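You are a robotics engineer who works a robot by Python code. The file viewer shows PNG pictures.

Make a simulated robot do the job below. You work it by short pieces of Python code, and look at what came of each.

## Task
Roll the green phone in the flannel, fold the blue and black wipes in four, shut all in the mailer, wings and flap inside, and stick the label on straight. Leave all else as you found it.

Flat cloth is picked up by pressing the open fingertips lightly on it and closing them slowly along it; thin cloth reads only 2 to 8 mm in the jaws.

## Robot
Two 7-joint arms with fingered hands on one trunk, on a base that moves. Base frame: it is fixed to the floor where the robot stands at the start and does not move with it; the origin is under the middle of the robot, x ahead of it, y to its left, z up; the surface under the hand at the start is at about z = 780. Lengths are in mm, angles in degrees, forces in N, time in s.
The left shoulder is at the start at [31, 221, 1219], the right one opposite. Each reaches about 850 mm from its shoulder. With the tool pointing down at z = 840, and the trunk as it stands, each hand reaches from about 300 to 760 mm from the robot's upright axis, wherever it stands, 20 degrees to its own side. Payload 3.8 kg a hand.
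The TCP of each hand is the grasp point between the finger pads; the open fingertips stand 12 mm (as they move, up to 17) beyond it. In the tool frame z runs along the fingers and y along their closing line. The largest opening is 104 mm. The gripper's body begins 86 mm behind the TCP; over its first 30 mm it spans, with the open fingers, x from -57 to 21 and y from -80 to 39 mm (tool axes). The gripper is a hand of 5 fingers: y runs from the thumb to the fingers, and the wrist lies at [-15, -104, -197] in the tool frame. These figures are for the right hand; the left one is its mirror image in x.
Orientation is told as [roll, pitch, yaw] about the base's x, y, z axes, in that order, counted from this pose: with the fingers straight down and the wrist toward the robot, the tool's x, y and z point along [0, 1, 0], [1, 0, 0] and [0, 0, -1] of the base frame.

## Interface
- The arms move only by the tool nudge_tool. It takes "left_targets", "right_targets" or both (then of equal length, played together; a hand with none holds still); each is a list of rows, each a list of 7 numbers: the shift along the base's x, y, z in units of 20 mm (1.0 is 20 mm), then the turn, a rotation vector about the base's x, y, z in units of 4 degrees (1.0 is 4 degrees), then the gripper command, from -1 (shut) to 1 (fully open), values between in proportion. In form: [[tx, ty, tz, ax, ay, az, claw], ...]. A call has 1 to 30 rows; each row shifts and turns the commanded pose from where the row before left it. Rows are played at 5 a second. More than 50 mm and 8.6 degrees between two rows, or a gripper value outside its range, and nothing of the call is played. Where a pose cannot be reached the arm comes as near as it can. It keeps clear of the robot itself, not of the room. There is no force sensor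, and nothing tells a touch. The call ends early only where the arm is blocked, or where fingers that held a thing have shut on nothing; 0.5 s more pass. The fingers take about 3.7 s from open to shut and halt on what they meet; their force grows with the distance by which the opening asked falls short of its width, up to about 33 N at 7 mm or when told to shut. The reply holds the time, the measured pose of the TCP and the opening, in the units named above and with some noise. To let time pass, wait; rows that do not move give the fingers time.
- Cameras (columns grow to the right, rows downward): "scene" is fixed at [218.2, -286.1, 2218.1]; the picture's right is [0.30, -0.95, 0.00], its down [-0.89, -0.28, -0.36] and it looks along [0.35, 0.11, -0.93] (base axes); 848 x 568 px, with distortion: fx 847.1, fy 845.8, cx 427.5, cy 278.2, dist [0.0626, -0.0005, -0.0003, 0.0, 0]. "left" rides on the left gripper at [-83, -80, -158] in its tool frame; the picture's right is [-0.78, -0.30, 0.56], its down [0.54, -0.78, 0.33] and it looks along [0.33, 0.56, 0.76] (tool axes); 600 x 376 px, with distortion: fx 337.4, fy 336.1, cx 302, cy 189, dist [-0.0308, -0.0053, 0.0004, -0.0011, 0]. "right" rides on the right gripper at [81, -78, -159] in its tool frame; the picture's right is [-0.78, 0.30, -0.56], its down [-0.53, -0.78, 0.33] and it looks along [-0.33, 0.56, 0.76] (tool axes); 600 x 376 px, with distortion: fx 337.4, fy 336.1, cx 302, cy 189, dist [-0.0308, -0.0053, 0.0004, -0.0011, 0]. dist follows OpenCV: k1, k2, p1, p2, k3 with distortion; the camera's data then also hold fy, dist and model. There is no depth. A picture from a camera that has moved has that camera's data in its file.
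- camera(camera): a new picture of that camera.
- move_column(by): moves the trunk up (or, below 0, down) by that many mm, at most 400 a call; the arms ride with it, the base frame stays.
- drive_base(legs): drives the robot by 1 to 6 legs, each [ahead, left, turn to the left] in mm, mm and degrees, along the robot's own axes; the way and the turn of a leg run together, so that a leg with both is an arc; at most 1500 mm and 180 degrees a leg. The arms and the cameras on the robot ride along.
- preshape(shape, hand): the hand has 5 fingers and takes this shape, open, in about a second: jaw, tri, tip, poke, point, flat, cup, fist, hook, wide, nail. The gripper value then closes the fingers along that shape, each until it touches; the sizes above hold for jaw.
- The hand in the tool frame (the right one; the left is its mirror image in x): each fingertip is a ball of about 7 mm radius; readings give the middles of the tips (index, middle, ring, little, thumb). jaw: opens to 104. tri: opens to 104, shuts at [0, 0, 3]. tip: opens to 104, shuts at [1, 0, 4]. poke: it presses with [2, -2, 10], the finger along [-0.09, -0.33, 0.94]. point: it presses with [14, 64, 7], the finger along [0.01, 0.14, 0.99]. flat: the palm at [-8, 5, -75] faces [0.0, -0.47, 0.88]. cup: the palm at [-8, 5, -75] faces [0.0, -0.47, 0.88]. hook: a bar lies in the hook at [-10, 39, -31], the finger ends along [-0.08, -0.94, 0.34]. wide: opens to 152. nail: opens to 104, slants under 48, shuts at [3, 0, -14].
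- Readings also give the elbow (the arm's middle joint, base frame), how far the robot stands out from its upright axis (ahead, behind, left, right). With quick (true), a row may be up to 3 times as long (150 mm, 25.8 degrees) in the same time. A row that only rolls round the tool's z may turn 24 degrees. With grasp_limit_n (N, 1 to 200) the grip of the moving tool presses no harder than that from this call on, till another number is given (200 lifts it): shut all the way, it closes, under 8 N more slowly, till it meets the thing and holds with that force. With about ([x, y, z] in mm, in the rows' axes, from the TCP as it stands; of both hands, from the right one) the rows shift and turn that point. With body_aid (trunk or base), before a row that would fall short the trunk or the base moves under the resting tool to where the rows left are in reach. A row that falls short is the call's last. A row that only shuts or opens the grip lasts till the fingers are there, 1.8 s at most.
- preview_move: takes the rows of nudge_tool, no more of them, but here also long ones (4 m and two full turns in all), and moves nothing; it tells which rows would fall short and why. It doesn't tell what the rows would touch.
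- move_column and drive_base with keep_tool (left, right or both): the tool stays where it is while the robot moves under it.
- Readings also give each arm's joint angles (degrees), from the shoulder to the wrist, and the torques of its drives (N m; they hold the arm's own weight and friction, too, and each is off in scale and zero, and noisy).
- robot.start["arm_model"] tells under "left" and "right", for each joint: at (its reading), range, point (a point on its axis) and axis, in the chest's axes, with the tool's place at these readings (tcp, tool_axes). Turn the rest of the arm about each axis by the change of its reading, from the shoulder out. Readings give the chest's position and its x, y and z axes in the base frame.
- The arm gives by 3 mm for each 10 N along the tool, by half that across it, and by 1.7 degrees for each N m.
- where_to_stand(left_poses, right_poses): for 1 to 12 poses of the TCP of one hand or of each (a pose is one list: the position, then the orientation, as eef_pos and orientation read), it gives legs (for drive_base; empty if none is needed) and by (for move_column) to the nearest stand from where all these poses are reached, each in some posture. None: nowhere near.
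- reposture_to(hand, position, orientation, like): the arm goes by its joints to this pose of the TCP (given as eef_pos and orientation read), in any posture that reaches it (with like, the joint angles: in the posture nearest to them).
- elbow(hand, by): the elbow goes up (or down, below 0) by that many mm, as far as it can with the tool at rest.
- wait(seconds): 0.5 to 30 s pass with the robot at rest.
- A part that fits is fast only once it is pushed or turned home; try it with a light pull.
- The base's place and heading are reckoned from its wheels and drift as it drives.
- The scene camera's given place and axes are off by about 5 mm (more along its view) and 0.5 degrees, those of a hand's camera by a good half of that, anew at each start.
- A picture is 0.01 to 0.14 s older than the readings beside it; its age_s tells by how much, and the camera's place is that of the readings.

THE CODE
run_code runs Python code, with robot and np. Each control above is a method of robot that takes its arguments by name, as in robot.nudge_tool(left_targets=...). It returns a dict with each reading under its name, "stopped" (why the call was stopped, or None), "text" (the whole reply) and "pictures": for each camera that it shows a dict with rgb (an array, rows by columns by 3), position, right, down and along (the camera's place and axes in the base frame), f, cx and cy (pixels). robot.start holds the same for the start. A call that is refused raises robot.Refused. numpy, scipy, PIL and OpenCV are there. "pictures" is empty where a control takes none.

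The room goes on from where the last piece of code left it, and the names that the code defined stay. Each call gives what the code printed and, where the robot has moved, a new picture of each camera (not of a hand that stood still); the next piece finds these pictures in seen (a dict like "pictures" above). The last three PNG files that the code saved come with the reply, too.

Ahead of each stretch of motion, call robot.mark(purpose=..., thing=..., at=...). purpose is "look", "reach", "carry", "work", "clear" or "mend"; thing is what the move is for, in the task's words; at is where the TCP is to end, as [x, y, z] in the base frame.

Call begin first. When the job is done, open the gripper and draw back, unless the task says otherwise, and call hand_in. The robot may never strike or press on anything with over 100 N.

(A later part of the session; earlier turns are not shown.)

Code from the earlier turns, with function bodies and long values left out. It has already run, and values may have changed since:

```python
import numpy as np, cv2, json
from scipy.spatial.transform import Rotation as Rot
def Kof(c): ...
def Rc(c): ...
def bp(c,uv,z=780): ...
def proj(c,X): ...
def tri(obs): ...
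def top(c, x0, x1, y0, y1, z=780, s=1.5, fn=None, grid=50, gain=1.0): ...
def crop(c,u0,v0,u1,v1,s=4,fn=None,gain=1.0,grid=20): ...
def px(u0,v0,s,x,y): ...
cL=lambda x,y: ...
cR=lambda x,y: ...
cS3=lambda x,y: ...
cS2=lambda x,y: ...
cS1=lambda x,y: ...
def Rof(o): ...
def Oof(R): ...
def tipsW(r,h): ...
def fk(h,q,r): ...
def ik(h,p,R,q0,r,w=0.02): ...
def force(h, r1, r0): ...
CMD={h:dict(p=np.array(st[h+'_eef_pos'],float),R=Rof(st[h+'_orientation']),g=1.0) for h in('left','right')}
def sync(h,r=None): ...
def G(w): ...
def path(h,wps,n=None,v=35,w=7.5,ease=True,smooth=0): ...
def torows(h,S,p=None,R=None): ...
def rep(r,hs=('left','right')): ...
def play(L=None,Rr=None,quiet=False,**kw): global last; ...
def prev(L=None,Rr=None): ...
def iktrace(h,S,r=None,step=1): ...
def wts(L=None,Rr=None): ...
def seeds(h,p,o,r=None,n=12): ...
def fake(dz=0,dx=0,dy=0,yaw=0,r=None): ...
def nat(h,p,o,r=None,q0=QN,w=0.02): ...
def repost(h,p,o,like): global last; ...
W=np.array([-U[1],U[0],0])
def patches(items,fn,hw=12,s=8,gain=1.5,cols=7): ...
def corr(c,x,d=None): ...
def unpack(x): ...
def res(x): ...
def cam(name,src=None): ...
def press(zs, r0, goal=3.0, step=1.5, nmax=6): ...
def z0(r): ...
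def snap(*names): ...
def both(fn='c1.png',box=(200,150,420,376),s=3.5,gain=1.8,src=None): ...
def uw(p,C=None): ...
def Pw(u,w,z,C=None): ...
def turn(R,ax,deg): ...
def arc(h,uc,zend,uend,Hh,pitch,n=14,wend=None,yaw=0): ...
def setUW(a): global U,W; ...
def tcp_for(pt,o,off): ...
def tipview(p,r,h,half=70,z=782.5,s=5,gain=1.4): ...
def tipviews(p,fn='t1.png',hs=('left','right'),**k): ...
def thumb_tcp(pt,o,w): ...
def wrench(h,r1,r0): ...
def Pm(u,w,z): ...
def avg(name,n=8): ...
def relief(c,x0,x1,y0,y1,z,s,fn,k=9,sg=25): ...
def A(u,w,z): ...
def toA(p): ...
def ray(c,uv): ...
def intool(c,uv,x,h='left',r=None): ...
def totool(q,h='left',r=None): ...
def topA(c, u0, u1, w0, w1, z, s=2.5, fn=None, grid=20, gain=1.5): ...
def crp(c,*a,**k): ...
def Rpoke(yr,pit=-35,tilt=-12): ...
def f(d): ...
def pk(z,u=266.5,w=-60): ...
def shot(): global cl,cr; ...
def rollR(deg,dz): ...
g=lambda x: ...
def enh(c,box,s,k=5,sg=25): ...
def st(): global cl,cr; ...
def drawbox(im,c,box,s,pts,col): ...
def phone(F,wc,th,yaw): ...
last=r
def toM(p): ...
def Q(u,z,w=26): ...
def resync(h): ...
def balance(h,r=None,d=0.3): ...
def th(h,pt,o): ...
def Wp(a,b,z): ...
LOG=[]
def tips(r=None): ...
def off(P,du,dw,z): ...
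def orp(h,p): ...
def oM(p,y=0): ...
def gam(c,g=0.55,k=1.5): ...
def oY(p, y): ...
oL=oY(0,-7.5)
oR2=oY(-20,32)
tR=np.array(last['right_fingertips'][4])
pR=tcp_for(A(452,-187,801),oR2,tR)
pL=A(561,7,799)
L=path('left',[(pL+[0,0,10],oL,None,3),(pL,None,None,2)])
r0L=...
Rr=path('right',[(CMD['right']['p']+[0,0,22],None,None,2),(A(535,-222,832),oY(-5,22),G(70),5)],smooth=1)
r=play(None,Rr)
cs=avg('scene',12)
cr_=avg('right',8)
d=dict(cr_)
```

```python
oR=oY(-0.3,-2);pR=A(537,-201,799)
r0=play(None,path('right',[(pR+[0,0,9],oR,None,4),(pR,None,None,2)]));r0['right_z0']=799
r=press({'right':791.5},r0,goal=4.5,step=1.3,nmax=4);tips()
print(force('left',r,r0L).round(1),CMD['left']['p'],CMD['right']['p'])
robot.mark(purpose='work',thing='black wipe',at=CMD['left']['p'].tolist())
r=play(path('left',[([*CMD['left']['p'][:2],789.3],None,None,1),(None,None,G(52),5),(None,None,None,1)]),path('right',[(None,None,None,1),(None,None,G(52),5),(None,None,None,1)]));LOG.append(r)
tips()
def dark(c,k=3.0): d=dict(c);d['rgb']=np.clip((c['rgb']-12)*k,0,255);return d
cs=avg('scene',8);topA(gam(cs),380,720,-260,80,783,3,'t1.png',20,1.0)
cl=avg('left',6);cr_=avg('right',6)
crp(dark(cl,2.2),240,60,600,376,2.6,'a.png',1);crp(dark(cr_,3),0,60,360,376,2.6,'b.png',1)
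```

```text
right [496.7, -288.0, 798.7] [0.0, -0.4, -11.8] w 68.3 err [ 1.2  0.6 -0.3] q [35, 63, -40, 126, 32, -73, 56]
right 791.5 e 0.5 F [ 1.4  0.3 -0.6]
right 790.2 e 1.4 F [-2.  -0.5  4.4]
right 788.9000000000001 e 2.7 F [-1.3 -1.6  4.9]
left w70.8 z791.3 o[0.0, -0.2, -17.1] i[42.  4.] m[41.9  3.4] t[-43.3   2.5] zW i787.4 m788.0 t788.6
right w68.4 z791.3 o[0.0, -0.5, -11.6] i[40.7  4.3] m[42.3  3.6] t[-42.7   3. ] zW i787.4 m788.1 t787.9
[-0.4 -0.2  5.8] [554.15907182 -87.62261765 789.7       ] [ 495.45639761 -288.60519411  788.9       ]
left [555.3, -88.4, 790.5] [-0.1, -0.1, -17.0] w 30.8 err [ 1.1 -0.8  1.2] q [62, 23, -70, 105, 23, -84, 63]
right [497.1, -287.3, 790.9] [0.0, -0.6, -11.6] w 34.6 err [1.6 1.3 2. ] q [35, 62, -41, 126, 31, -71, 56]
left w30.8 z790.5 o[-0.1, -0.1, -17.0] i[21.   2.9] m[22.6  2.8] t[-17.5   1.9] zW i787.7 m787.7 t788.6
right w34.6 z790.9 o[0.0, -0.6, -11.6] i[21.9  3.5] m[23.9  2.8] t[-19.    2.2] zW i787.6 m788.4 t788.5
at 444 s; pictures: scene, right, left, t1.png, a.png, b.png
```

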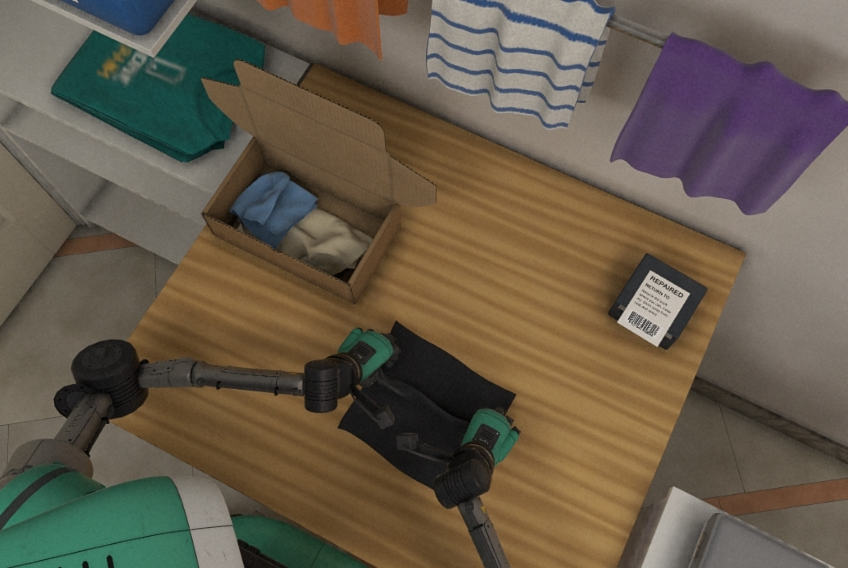

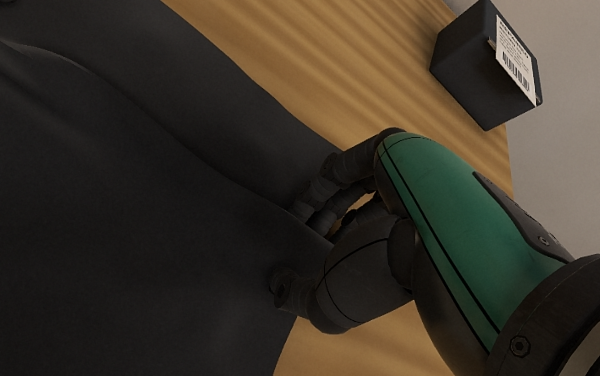

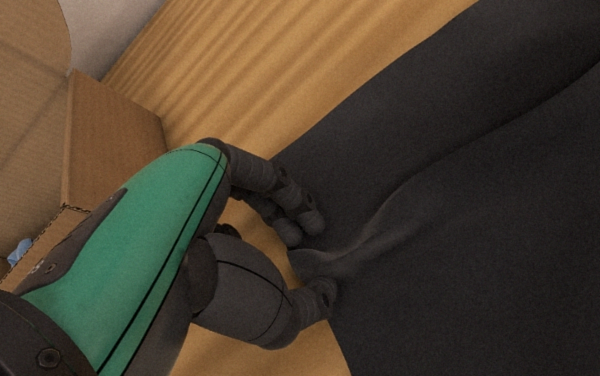

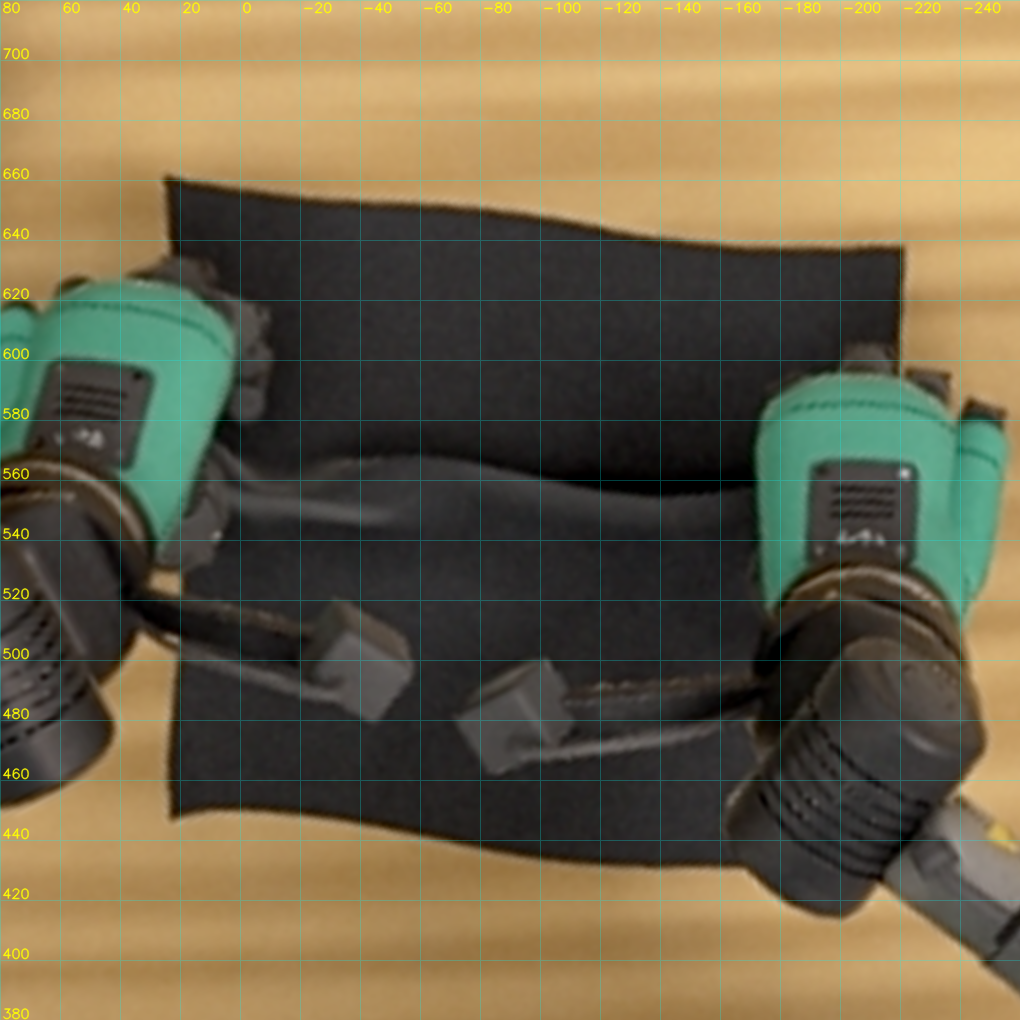

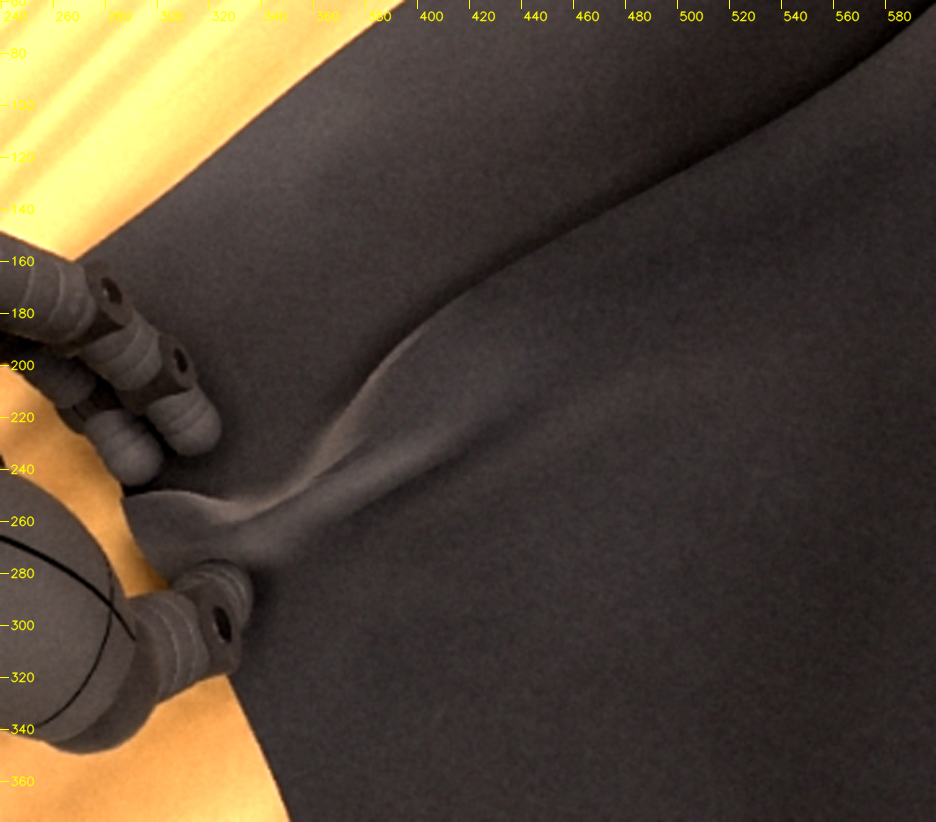

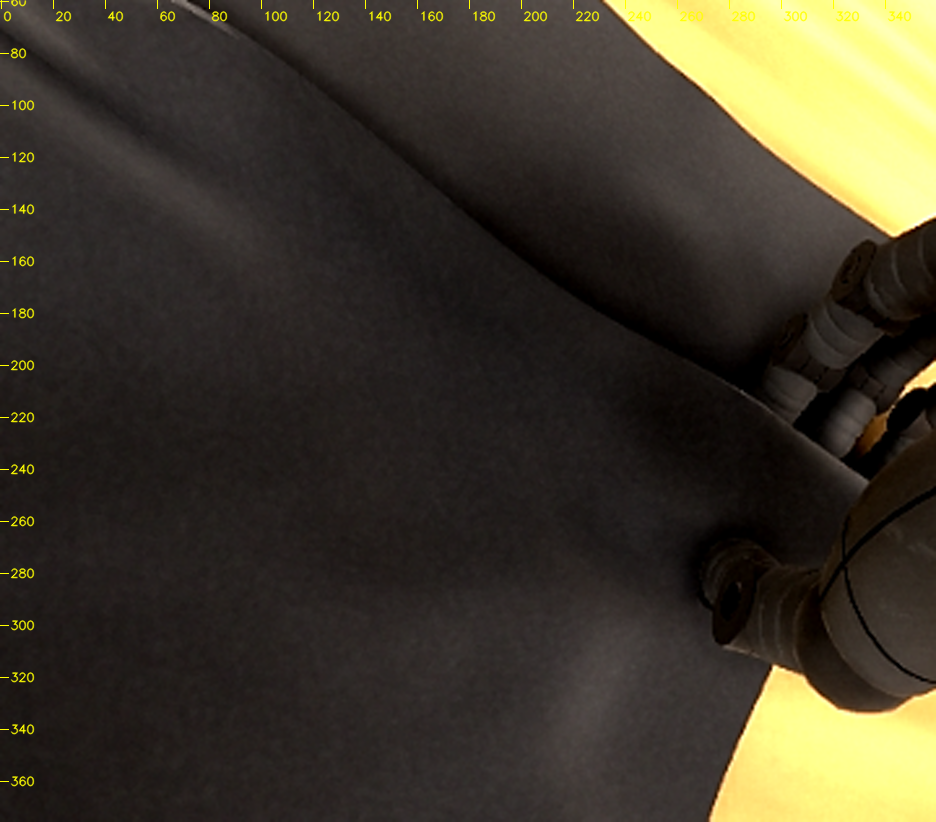

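```python
CMD['left']['g']=G(32);CMD['right']['g']=G(35)
L=path('left',[([*CMD['left']['p'][:2],788.7],oY(-2.0,-7.5),None,1),(None,None,G(8),6),(None,None,-1,2),(None,None,None,1)])
Rr=path('right',[([*CMD['right']['p'][:2],788.6],oY(-1.8,-2),None,1),(None,None,G(8),6),(None,None,-1,2),(None,None,None,1)])
r=play(L,Rr,grasp_limit_n=16);LOG.append(r);tips()
cs=avg('scene',8);topA(gam(cs),380,720,-260,80,783,3,'t1.png',20,1.0)
cl=avg('left',6);cr_=avg('right',6)
crp(dark(cl,2.2),240,60,600,376,2.6,'a.png',1);crp(dark(cr_,3),0,60,360,376,2.6,'b.png',1)
```

```text
left [555.1, -88.3, 790.6] [-0.1, -2.5, -17.3] w 6.9 err [ 0.9 -0.7  1.9] q [62, 24, -71, 107, 21, -83, 64]
right [496.8, -287.5, 791.2] [0.1, -2.0, -11.6] w 4.5 err [1.3 1.1 2.6] q [34, 63, -41, 126, 30, -70, 58]
left w6.9 z790.6 o[-0.1, -2.5, -17.3] i[10.3  3.7] m[8.1 2.6] t[-4.3  0.6] zW i787.4 m788.3 t789.8
right w4.5 z791.2 o[0.1, -2.0, -11.6] i[9.  4.2] m[8.8 3.5] t[-4.2  1.6] zW i787.3 m788.0 t789.5
at 447 s; pictures: scene, right, left, t1.png, a.png, b.png
```

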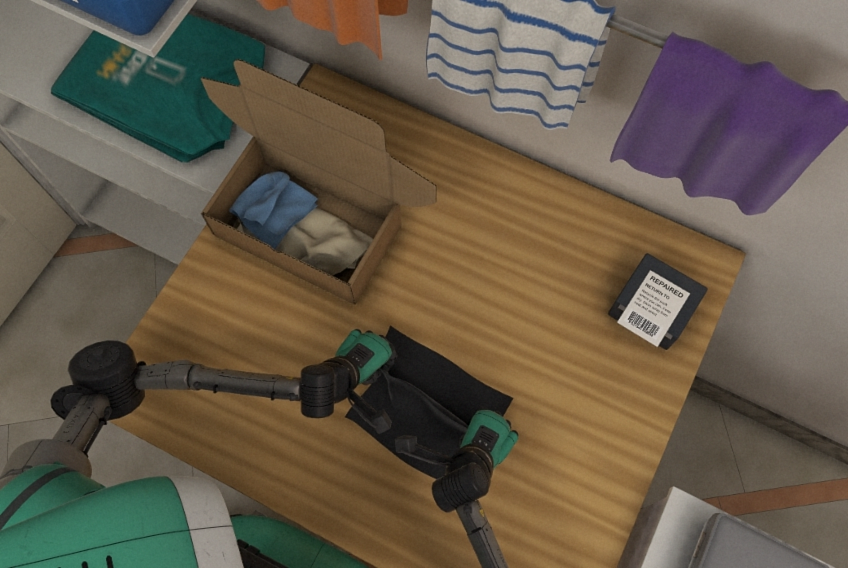

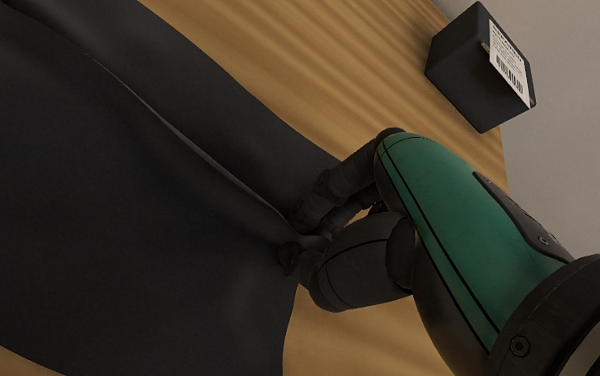

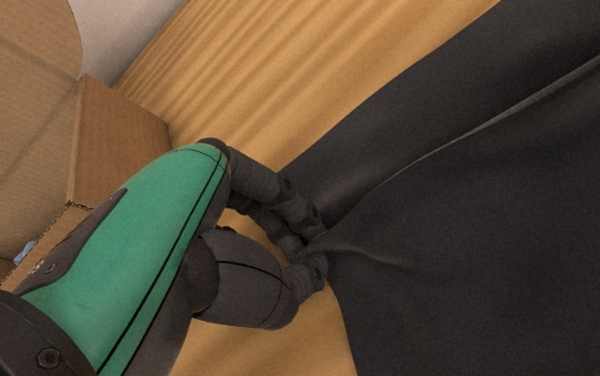

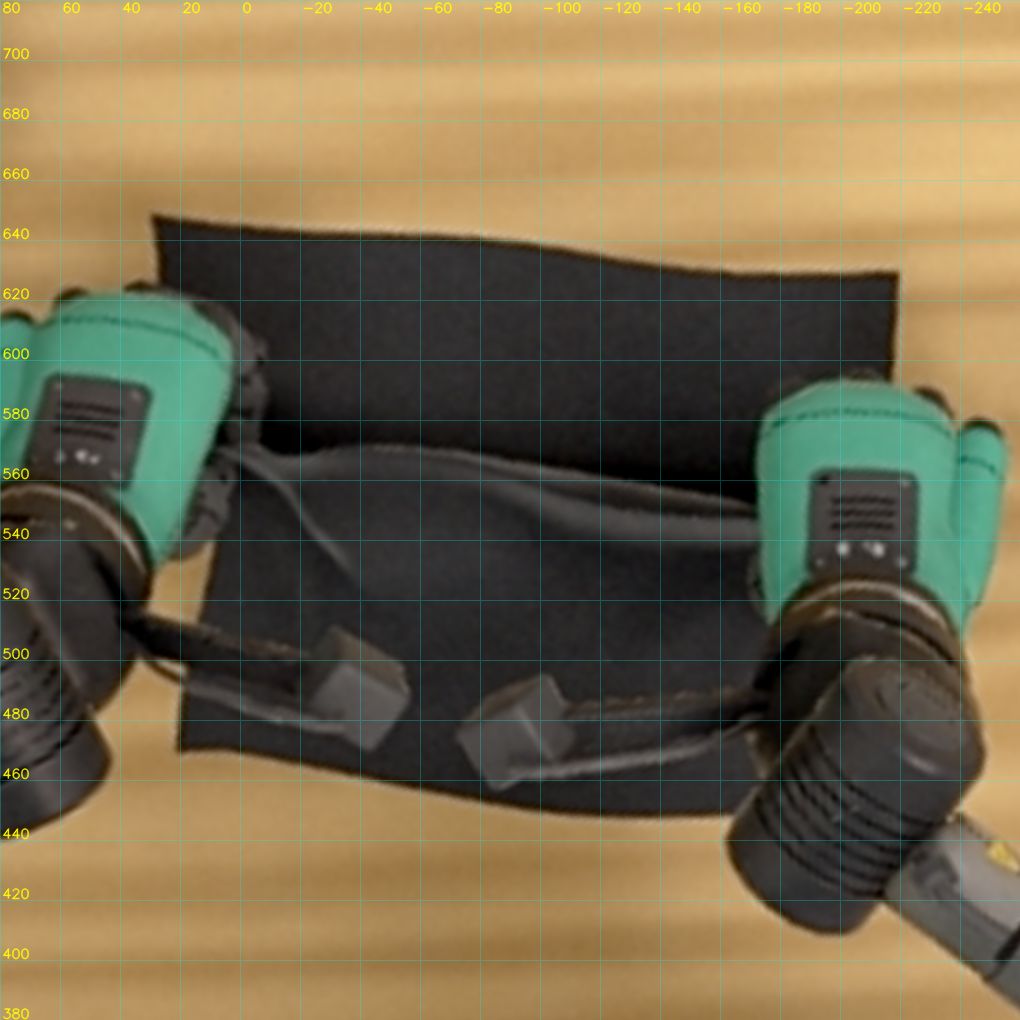

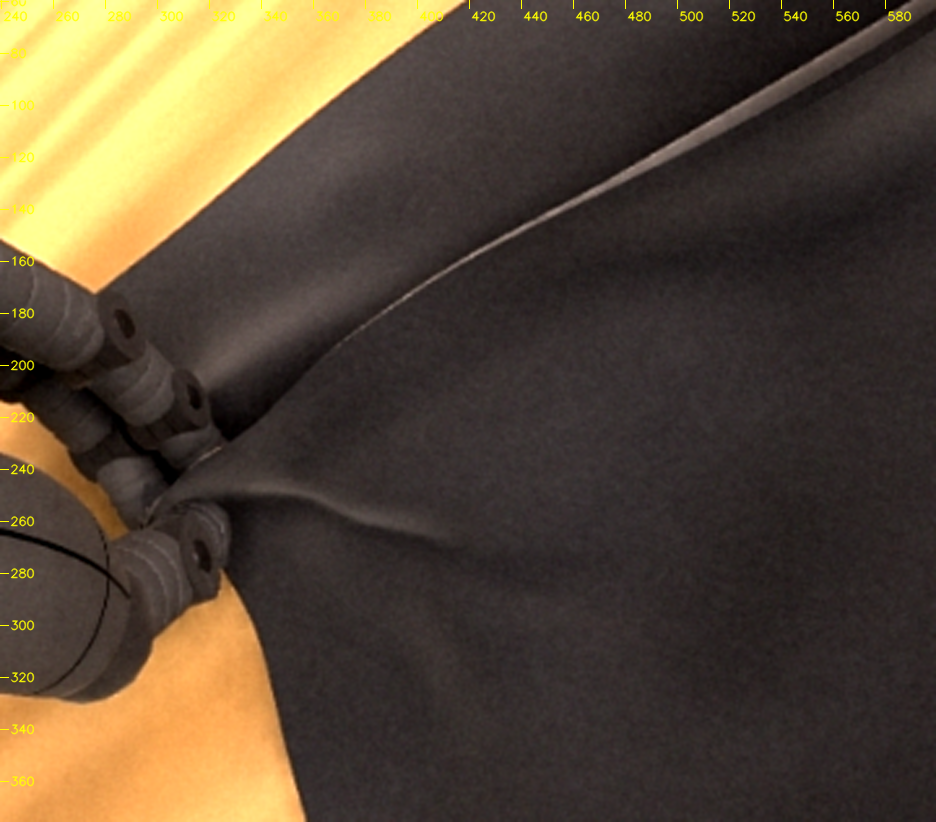

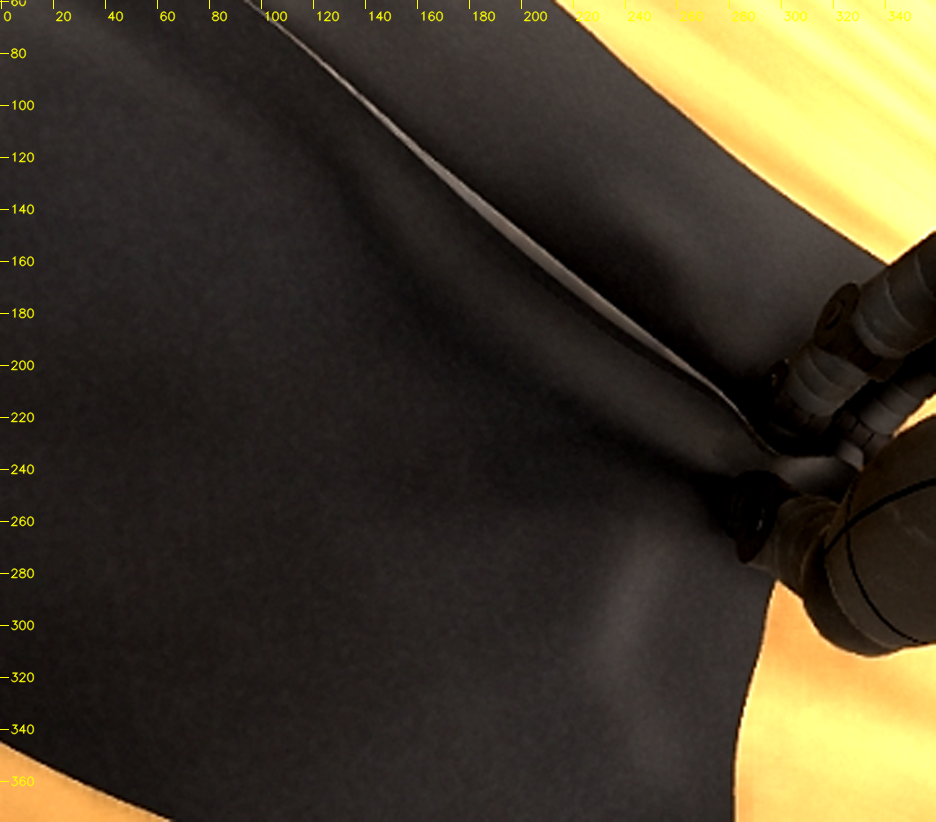

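```python
PL=CMD['left']['p'].copy();PR=CMD['right']['p'].copy()
wp=[(0,0,797,2),(0,0,835,4),(-8,3,872,3),(-35,15,903,4)]
L=path('left',[(off(PL,a*1.25,b,z),None,None,n) for a,b,z,n in wp],smooth=1)
Rr=path('right',[(off(PR,a,b,z),None,None,n) for a,b,z,n in wp],smooth=1)
r=prev(L,Rr)
if 'every row' in r['text']:
    robot.mark(purpose='work',thing='black wipe',at=L[-1][0].tolist())
    r=play(L,Rr);LOG.append(r);tips()
    cs=avg('scene',8);topA(gam(cs),380,720,-260,80,783,3,'t1.png',20,1.0)
    cl=avg('left',6);cr_=avg('right',6)
    crp(dark(cl,2.2),240,60,600,376,2.6,'a.png',1);crp(dark(cr_,3),0,60,360,376,2.6,'b.png',1)
```

```text
every row is in reach
left fingertips at the last pose, as now bent (base frame): [[523.0, -77.0, 899.0], [525.0, -60.0, 900.0], [516.0, -40.0, 969.0], [517.0, -28.0, 973.0], [511.0, -66.0, 902.0]]
right fingertips at the last pose, as now bent (base frame): [[475.0, -263.0, 899.0], [471.0, -280.0, 900.0], [464.0, -295.0, 902.0], [463.0, -309.0, 915.0], [461.0, -264.0, 902.0]]
left [514.8, -65.8, 902.6] [0.0, -2.3, -17.3] w 6.6 err [ 1.2 -0.3 -0.4] q [68, 26, -63, 122, 31, -100, 64]
right [464.9, -267.3, 902.8] [0.1, -1.9, -11.7] w 3.4 err [ 1.4  0.6 -0.2] q [43, 67, -33, 139, 44, -86, 59]
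left w6.6 z902.6 o[0.0, -2.3, -17.3] i[10.3  3.7] m[9.  2.6] t[-4.3  0.6] zW i899.3 m900.4 t901.8
right w3.4 z902.8 o[0.1, -1.9, -11.7] i[9.3 3.6] m[6.  2.3] t[-4.   0.7] zW i899.5 m900.7 t902.0
at 452 s; pictures: scene, right, left, t1.png, a.png, b.png
```

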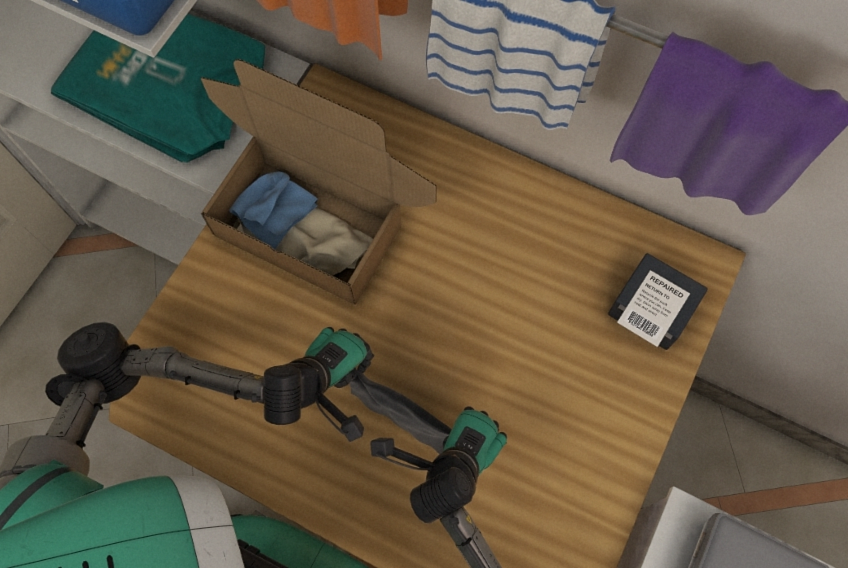

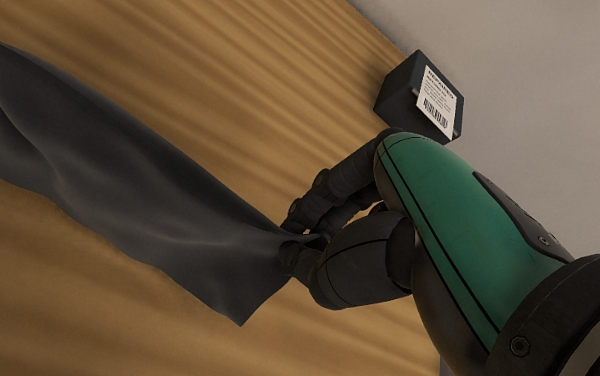

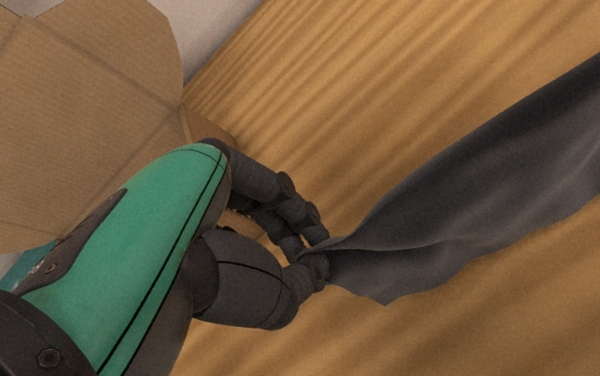

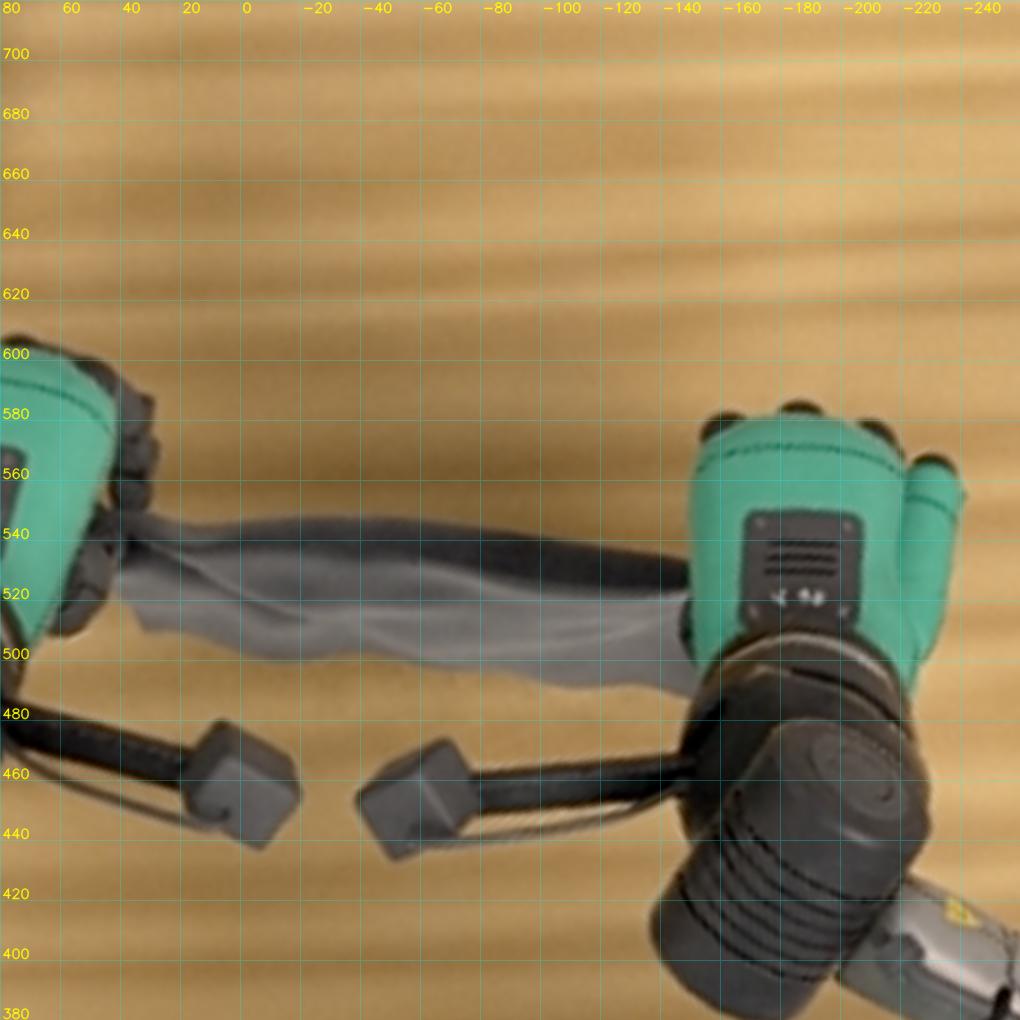

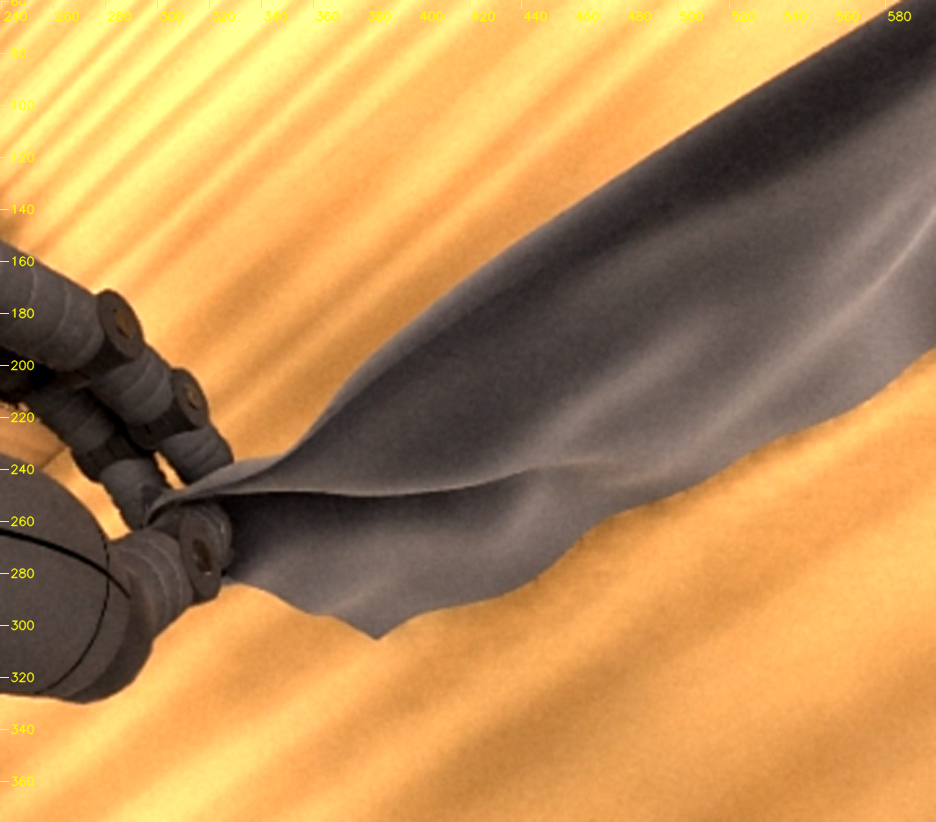

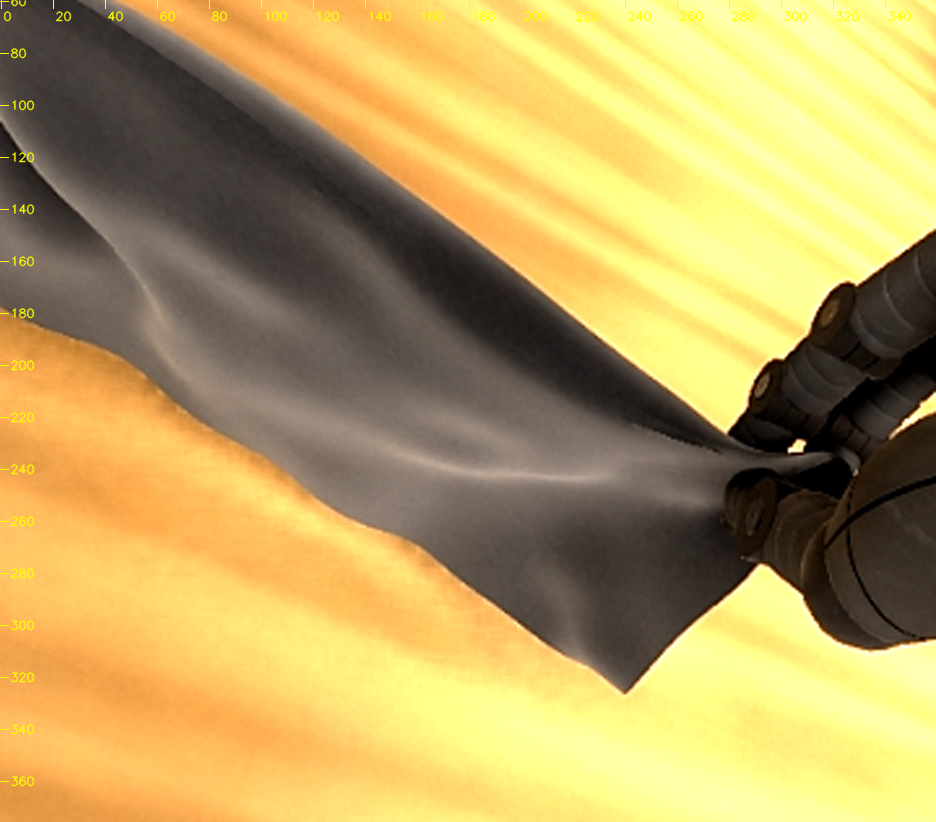

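```python
PL=CMD['left']['p'].copy();PR=CMD['right']['p'].copy()
RL=CMD['left']['R'].copy();RR=CMD['right']['R'].copy()
def pit(R,p): return Rot.from_rotvec(np.radians(p)*W).as_matrix()@R
wp=[(3,882,0,2),(26,872,4,2),(56,856,9,2),(86,834,14,2),(110,812,19,2),(123,800,22,2)]
L=path('left',[(off(PL,a,-.05*a,z),pit(RL,p),None,n) for a,z,p,n in wp],smooth=1)
Rr=path('right',[(off(PR,a,-.05*a,z),pit(RR,p),None,n) for a,z,p,n in wp],smooth=1)
r=prev(L,Rr)
print(toA(L[-1][0]),toA(Rr[-1][0]))
if 'every row' in r['text']:
    robot.mark(purpose='work',thing='black wipe',at=L[-1][0].tolist())
    r=play(L,Rr);LOG.append(r);tips()
    cs=avg('scene',10);topA(gam(cs),440,720,-260,80,783,3,'t1.png',20,1.0)
    cl=avg('left',6);cr_=avg('right',6)
    crp(dark(cl,2.2),240,60,600,376,2.6,'a.png',1);crp(dark(cr_,3),0,60,360,376,2.6,'b.png',1)
```

```text
every row is in reach
left fingertips at the last pose, as now bent (base frame): [[641.0, -103.0, 793.0], [644.0, -87.0, 794.0], [661.0, -71.0, 862.0], [664.0, -59.0, 866.0], [631.0, -93.0, 800.0]]
right fingertips at the last pose, as now bent (base frame): [[593.0, -289.0, 793.0], [588.0, -306.0, 796.0], [583.0, -322.0, 798.0], [585.0, -337.0, 810.0], [582.0, -291.0, 800.0]]
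[640.2  15.8 800. ] [ 625.  -192.2  800. ]
left [634.4, -92.8, 800.2] [-2.8, 19.7, -17.6] w 6.4 err [ 0.6 -0.5  0.2] q [72, 9, -60, 68, 45, -85, 41]
right [585.1, -293.2, 799.9] [-0.6, 19.8, -11.6] w 3.3 err [ 1.4  1.5 -0.1] q [59, 39, -45, 89, 47, -89, 34]
left w6.4 z800.2 o[-2.8, 19.7, -17.6] i[10.3  3.7] m[8.1 3. ] t[-4.9  0.5] zW i793.6 m794.3 t801.4
right w3.3 z799.9 o[-0.6, 19.8, -11.6] i[9.3 3.6] m[7.2 1.5] t[-4.   0.7] zW i793.3 m796.2 t800.6
at 455 s; pictures: scene, right, left, t1.png, a.png, b.png
```

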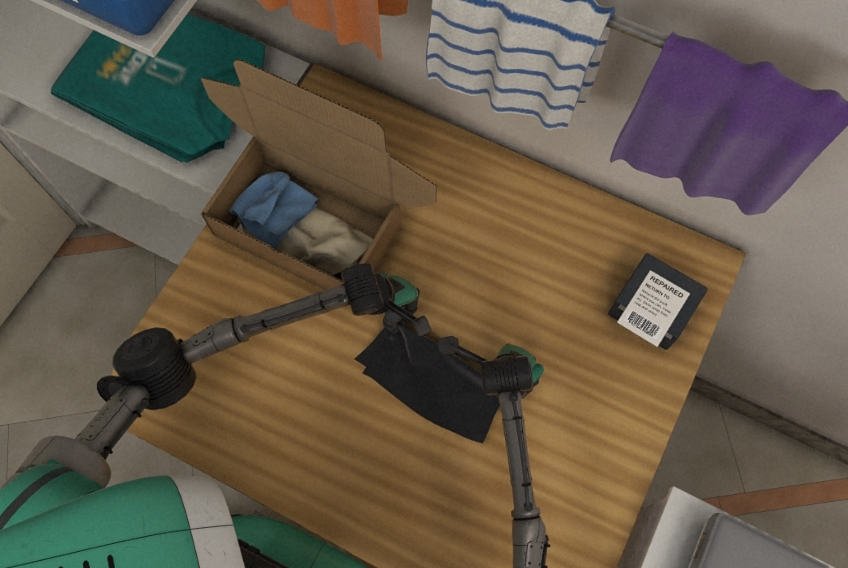

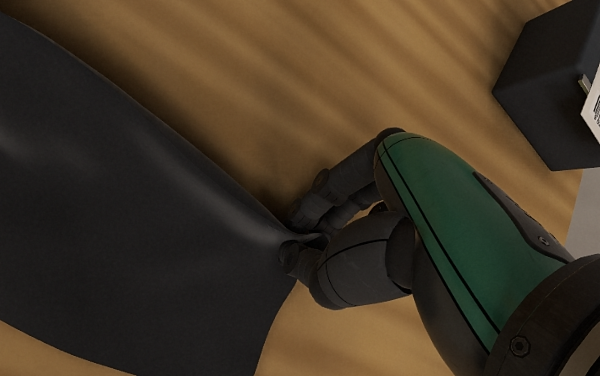

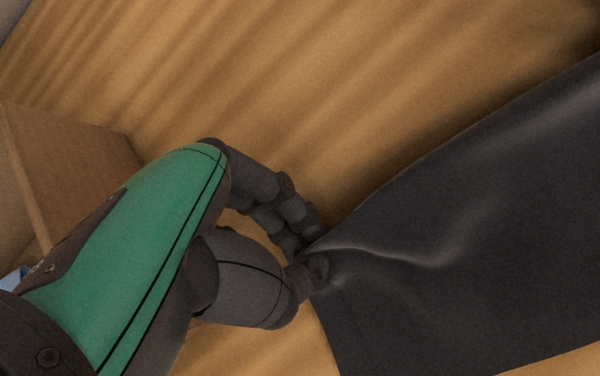

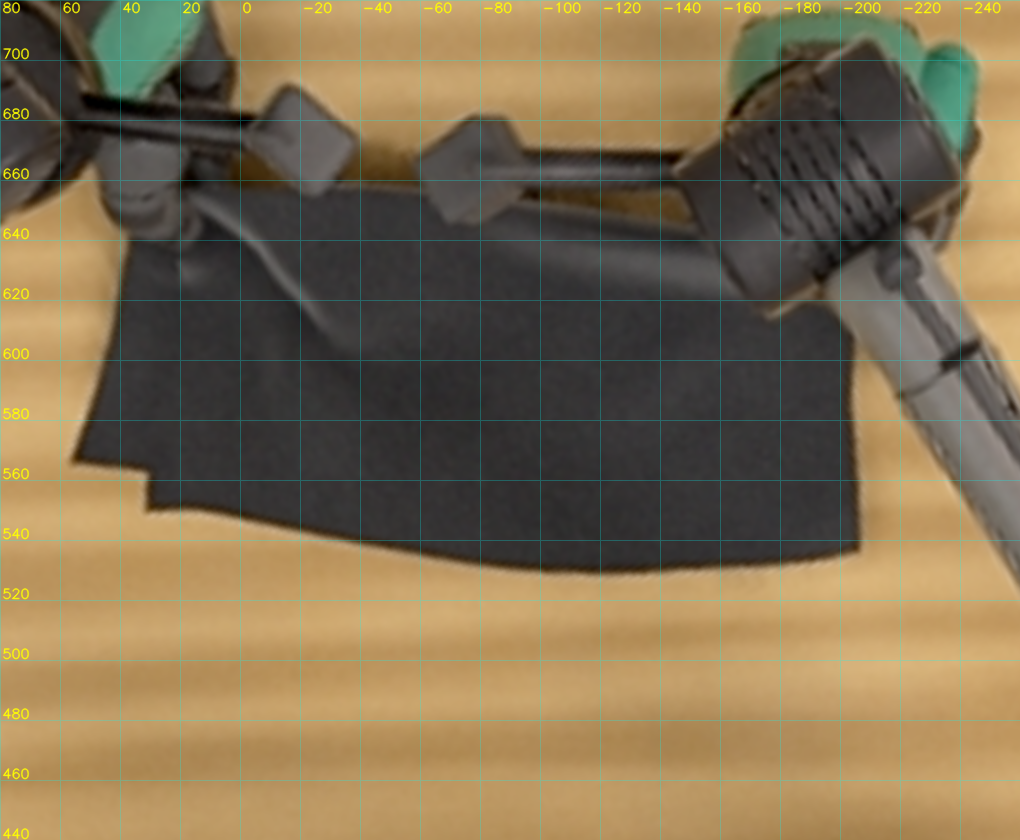

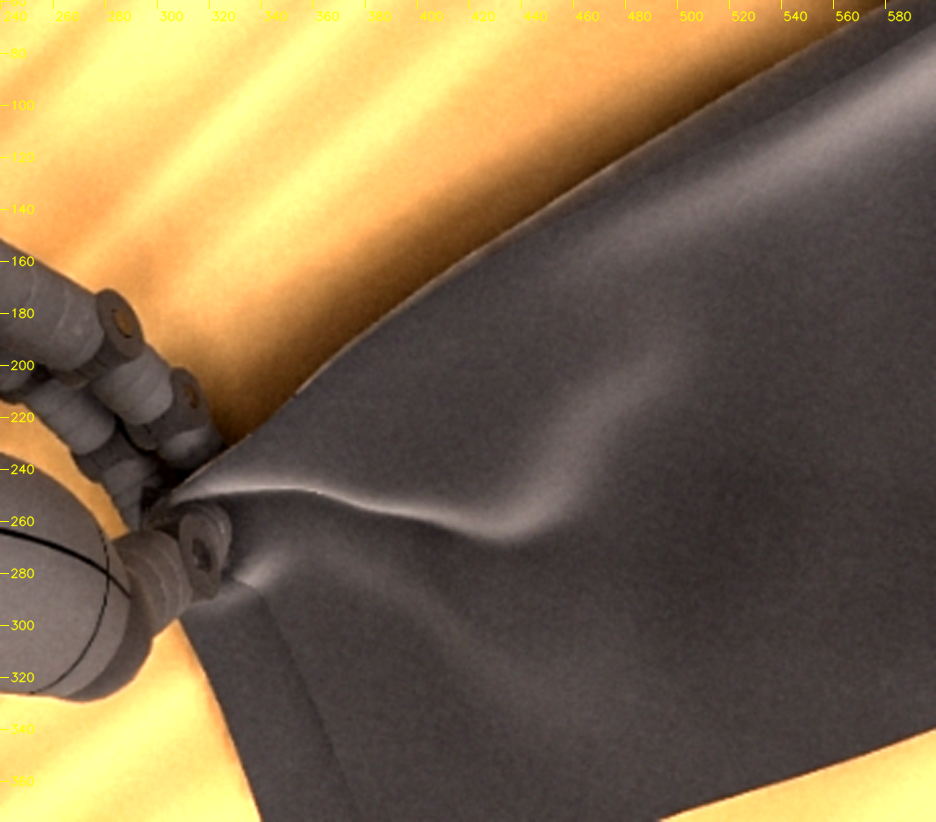

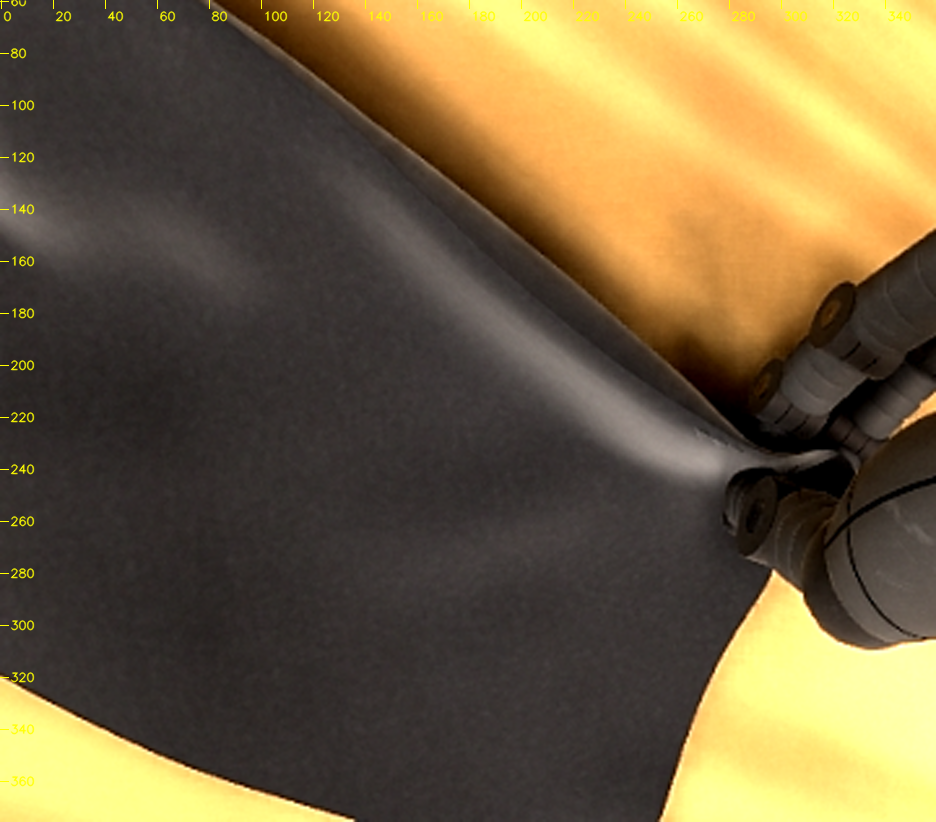

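```python
PL=CMD['left']['p'].copy();PR=CMD['right']['p'].copy()
L=path('left',[(off(PL,0,0,802),pit(RL,20),G(22),3),(off(PL,2,0,806),pit(RL,18),G(34),3),(off(PL,4,0,835),pit(RL,12),G(40),3),(off(PL,-50,35,862),oY(-8,-10),G(40),3)])
Rr=path('right',[(off(PR,0,0,802),pit(RR,20),G(22),3),(off(PR,2,0,806),pit(RR,18),G(34),3),(off(PR,4,-3,835),pit(RR,12),G(40),3),(off(PR,-45,-50,858),oY(-8,8),G(40),3)])
robot.mark(purpose='clear',thing='black wipe',at=L[-1][0].tolist())
r=play(L,Rr);LOG.append(r)
cs=avg('scene',10);topA(gam(cs),440,720,-260,80,783,3,'t1.png',20,1.0)
cl=avg('left',8);cr_=avg('right',8)
crp(dark(cl,2.4),280,60,600,376,3,'a.png',1);crp(dark(cr_,3),0,60,320,376,3,'b.png',1)
```

```text
left [591.6, -49.1, 863.0] [0.0, -8.2, -19.5] w 38.5 err [1.2 0.2 1. ] q [64, 32, -63, 113, 25, -82, 57]
right [532.3, -336.0, 858.0] [-0.1, -8.2, -1.6] w 40.1 err [1.4 0.4 0. ] q [36, 72, -32, 122, 46, -57, 41]
at 458 s; pictures: scene, right, left, t1.png, a.png, b.png
```

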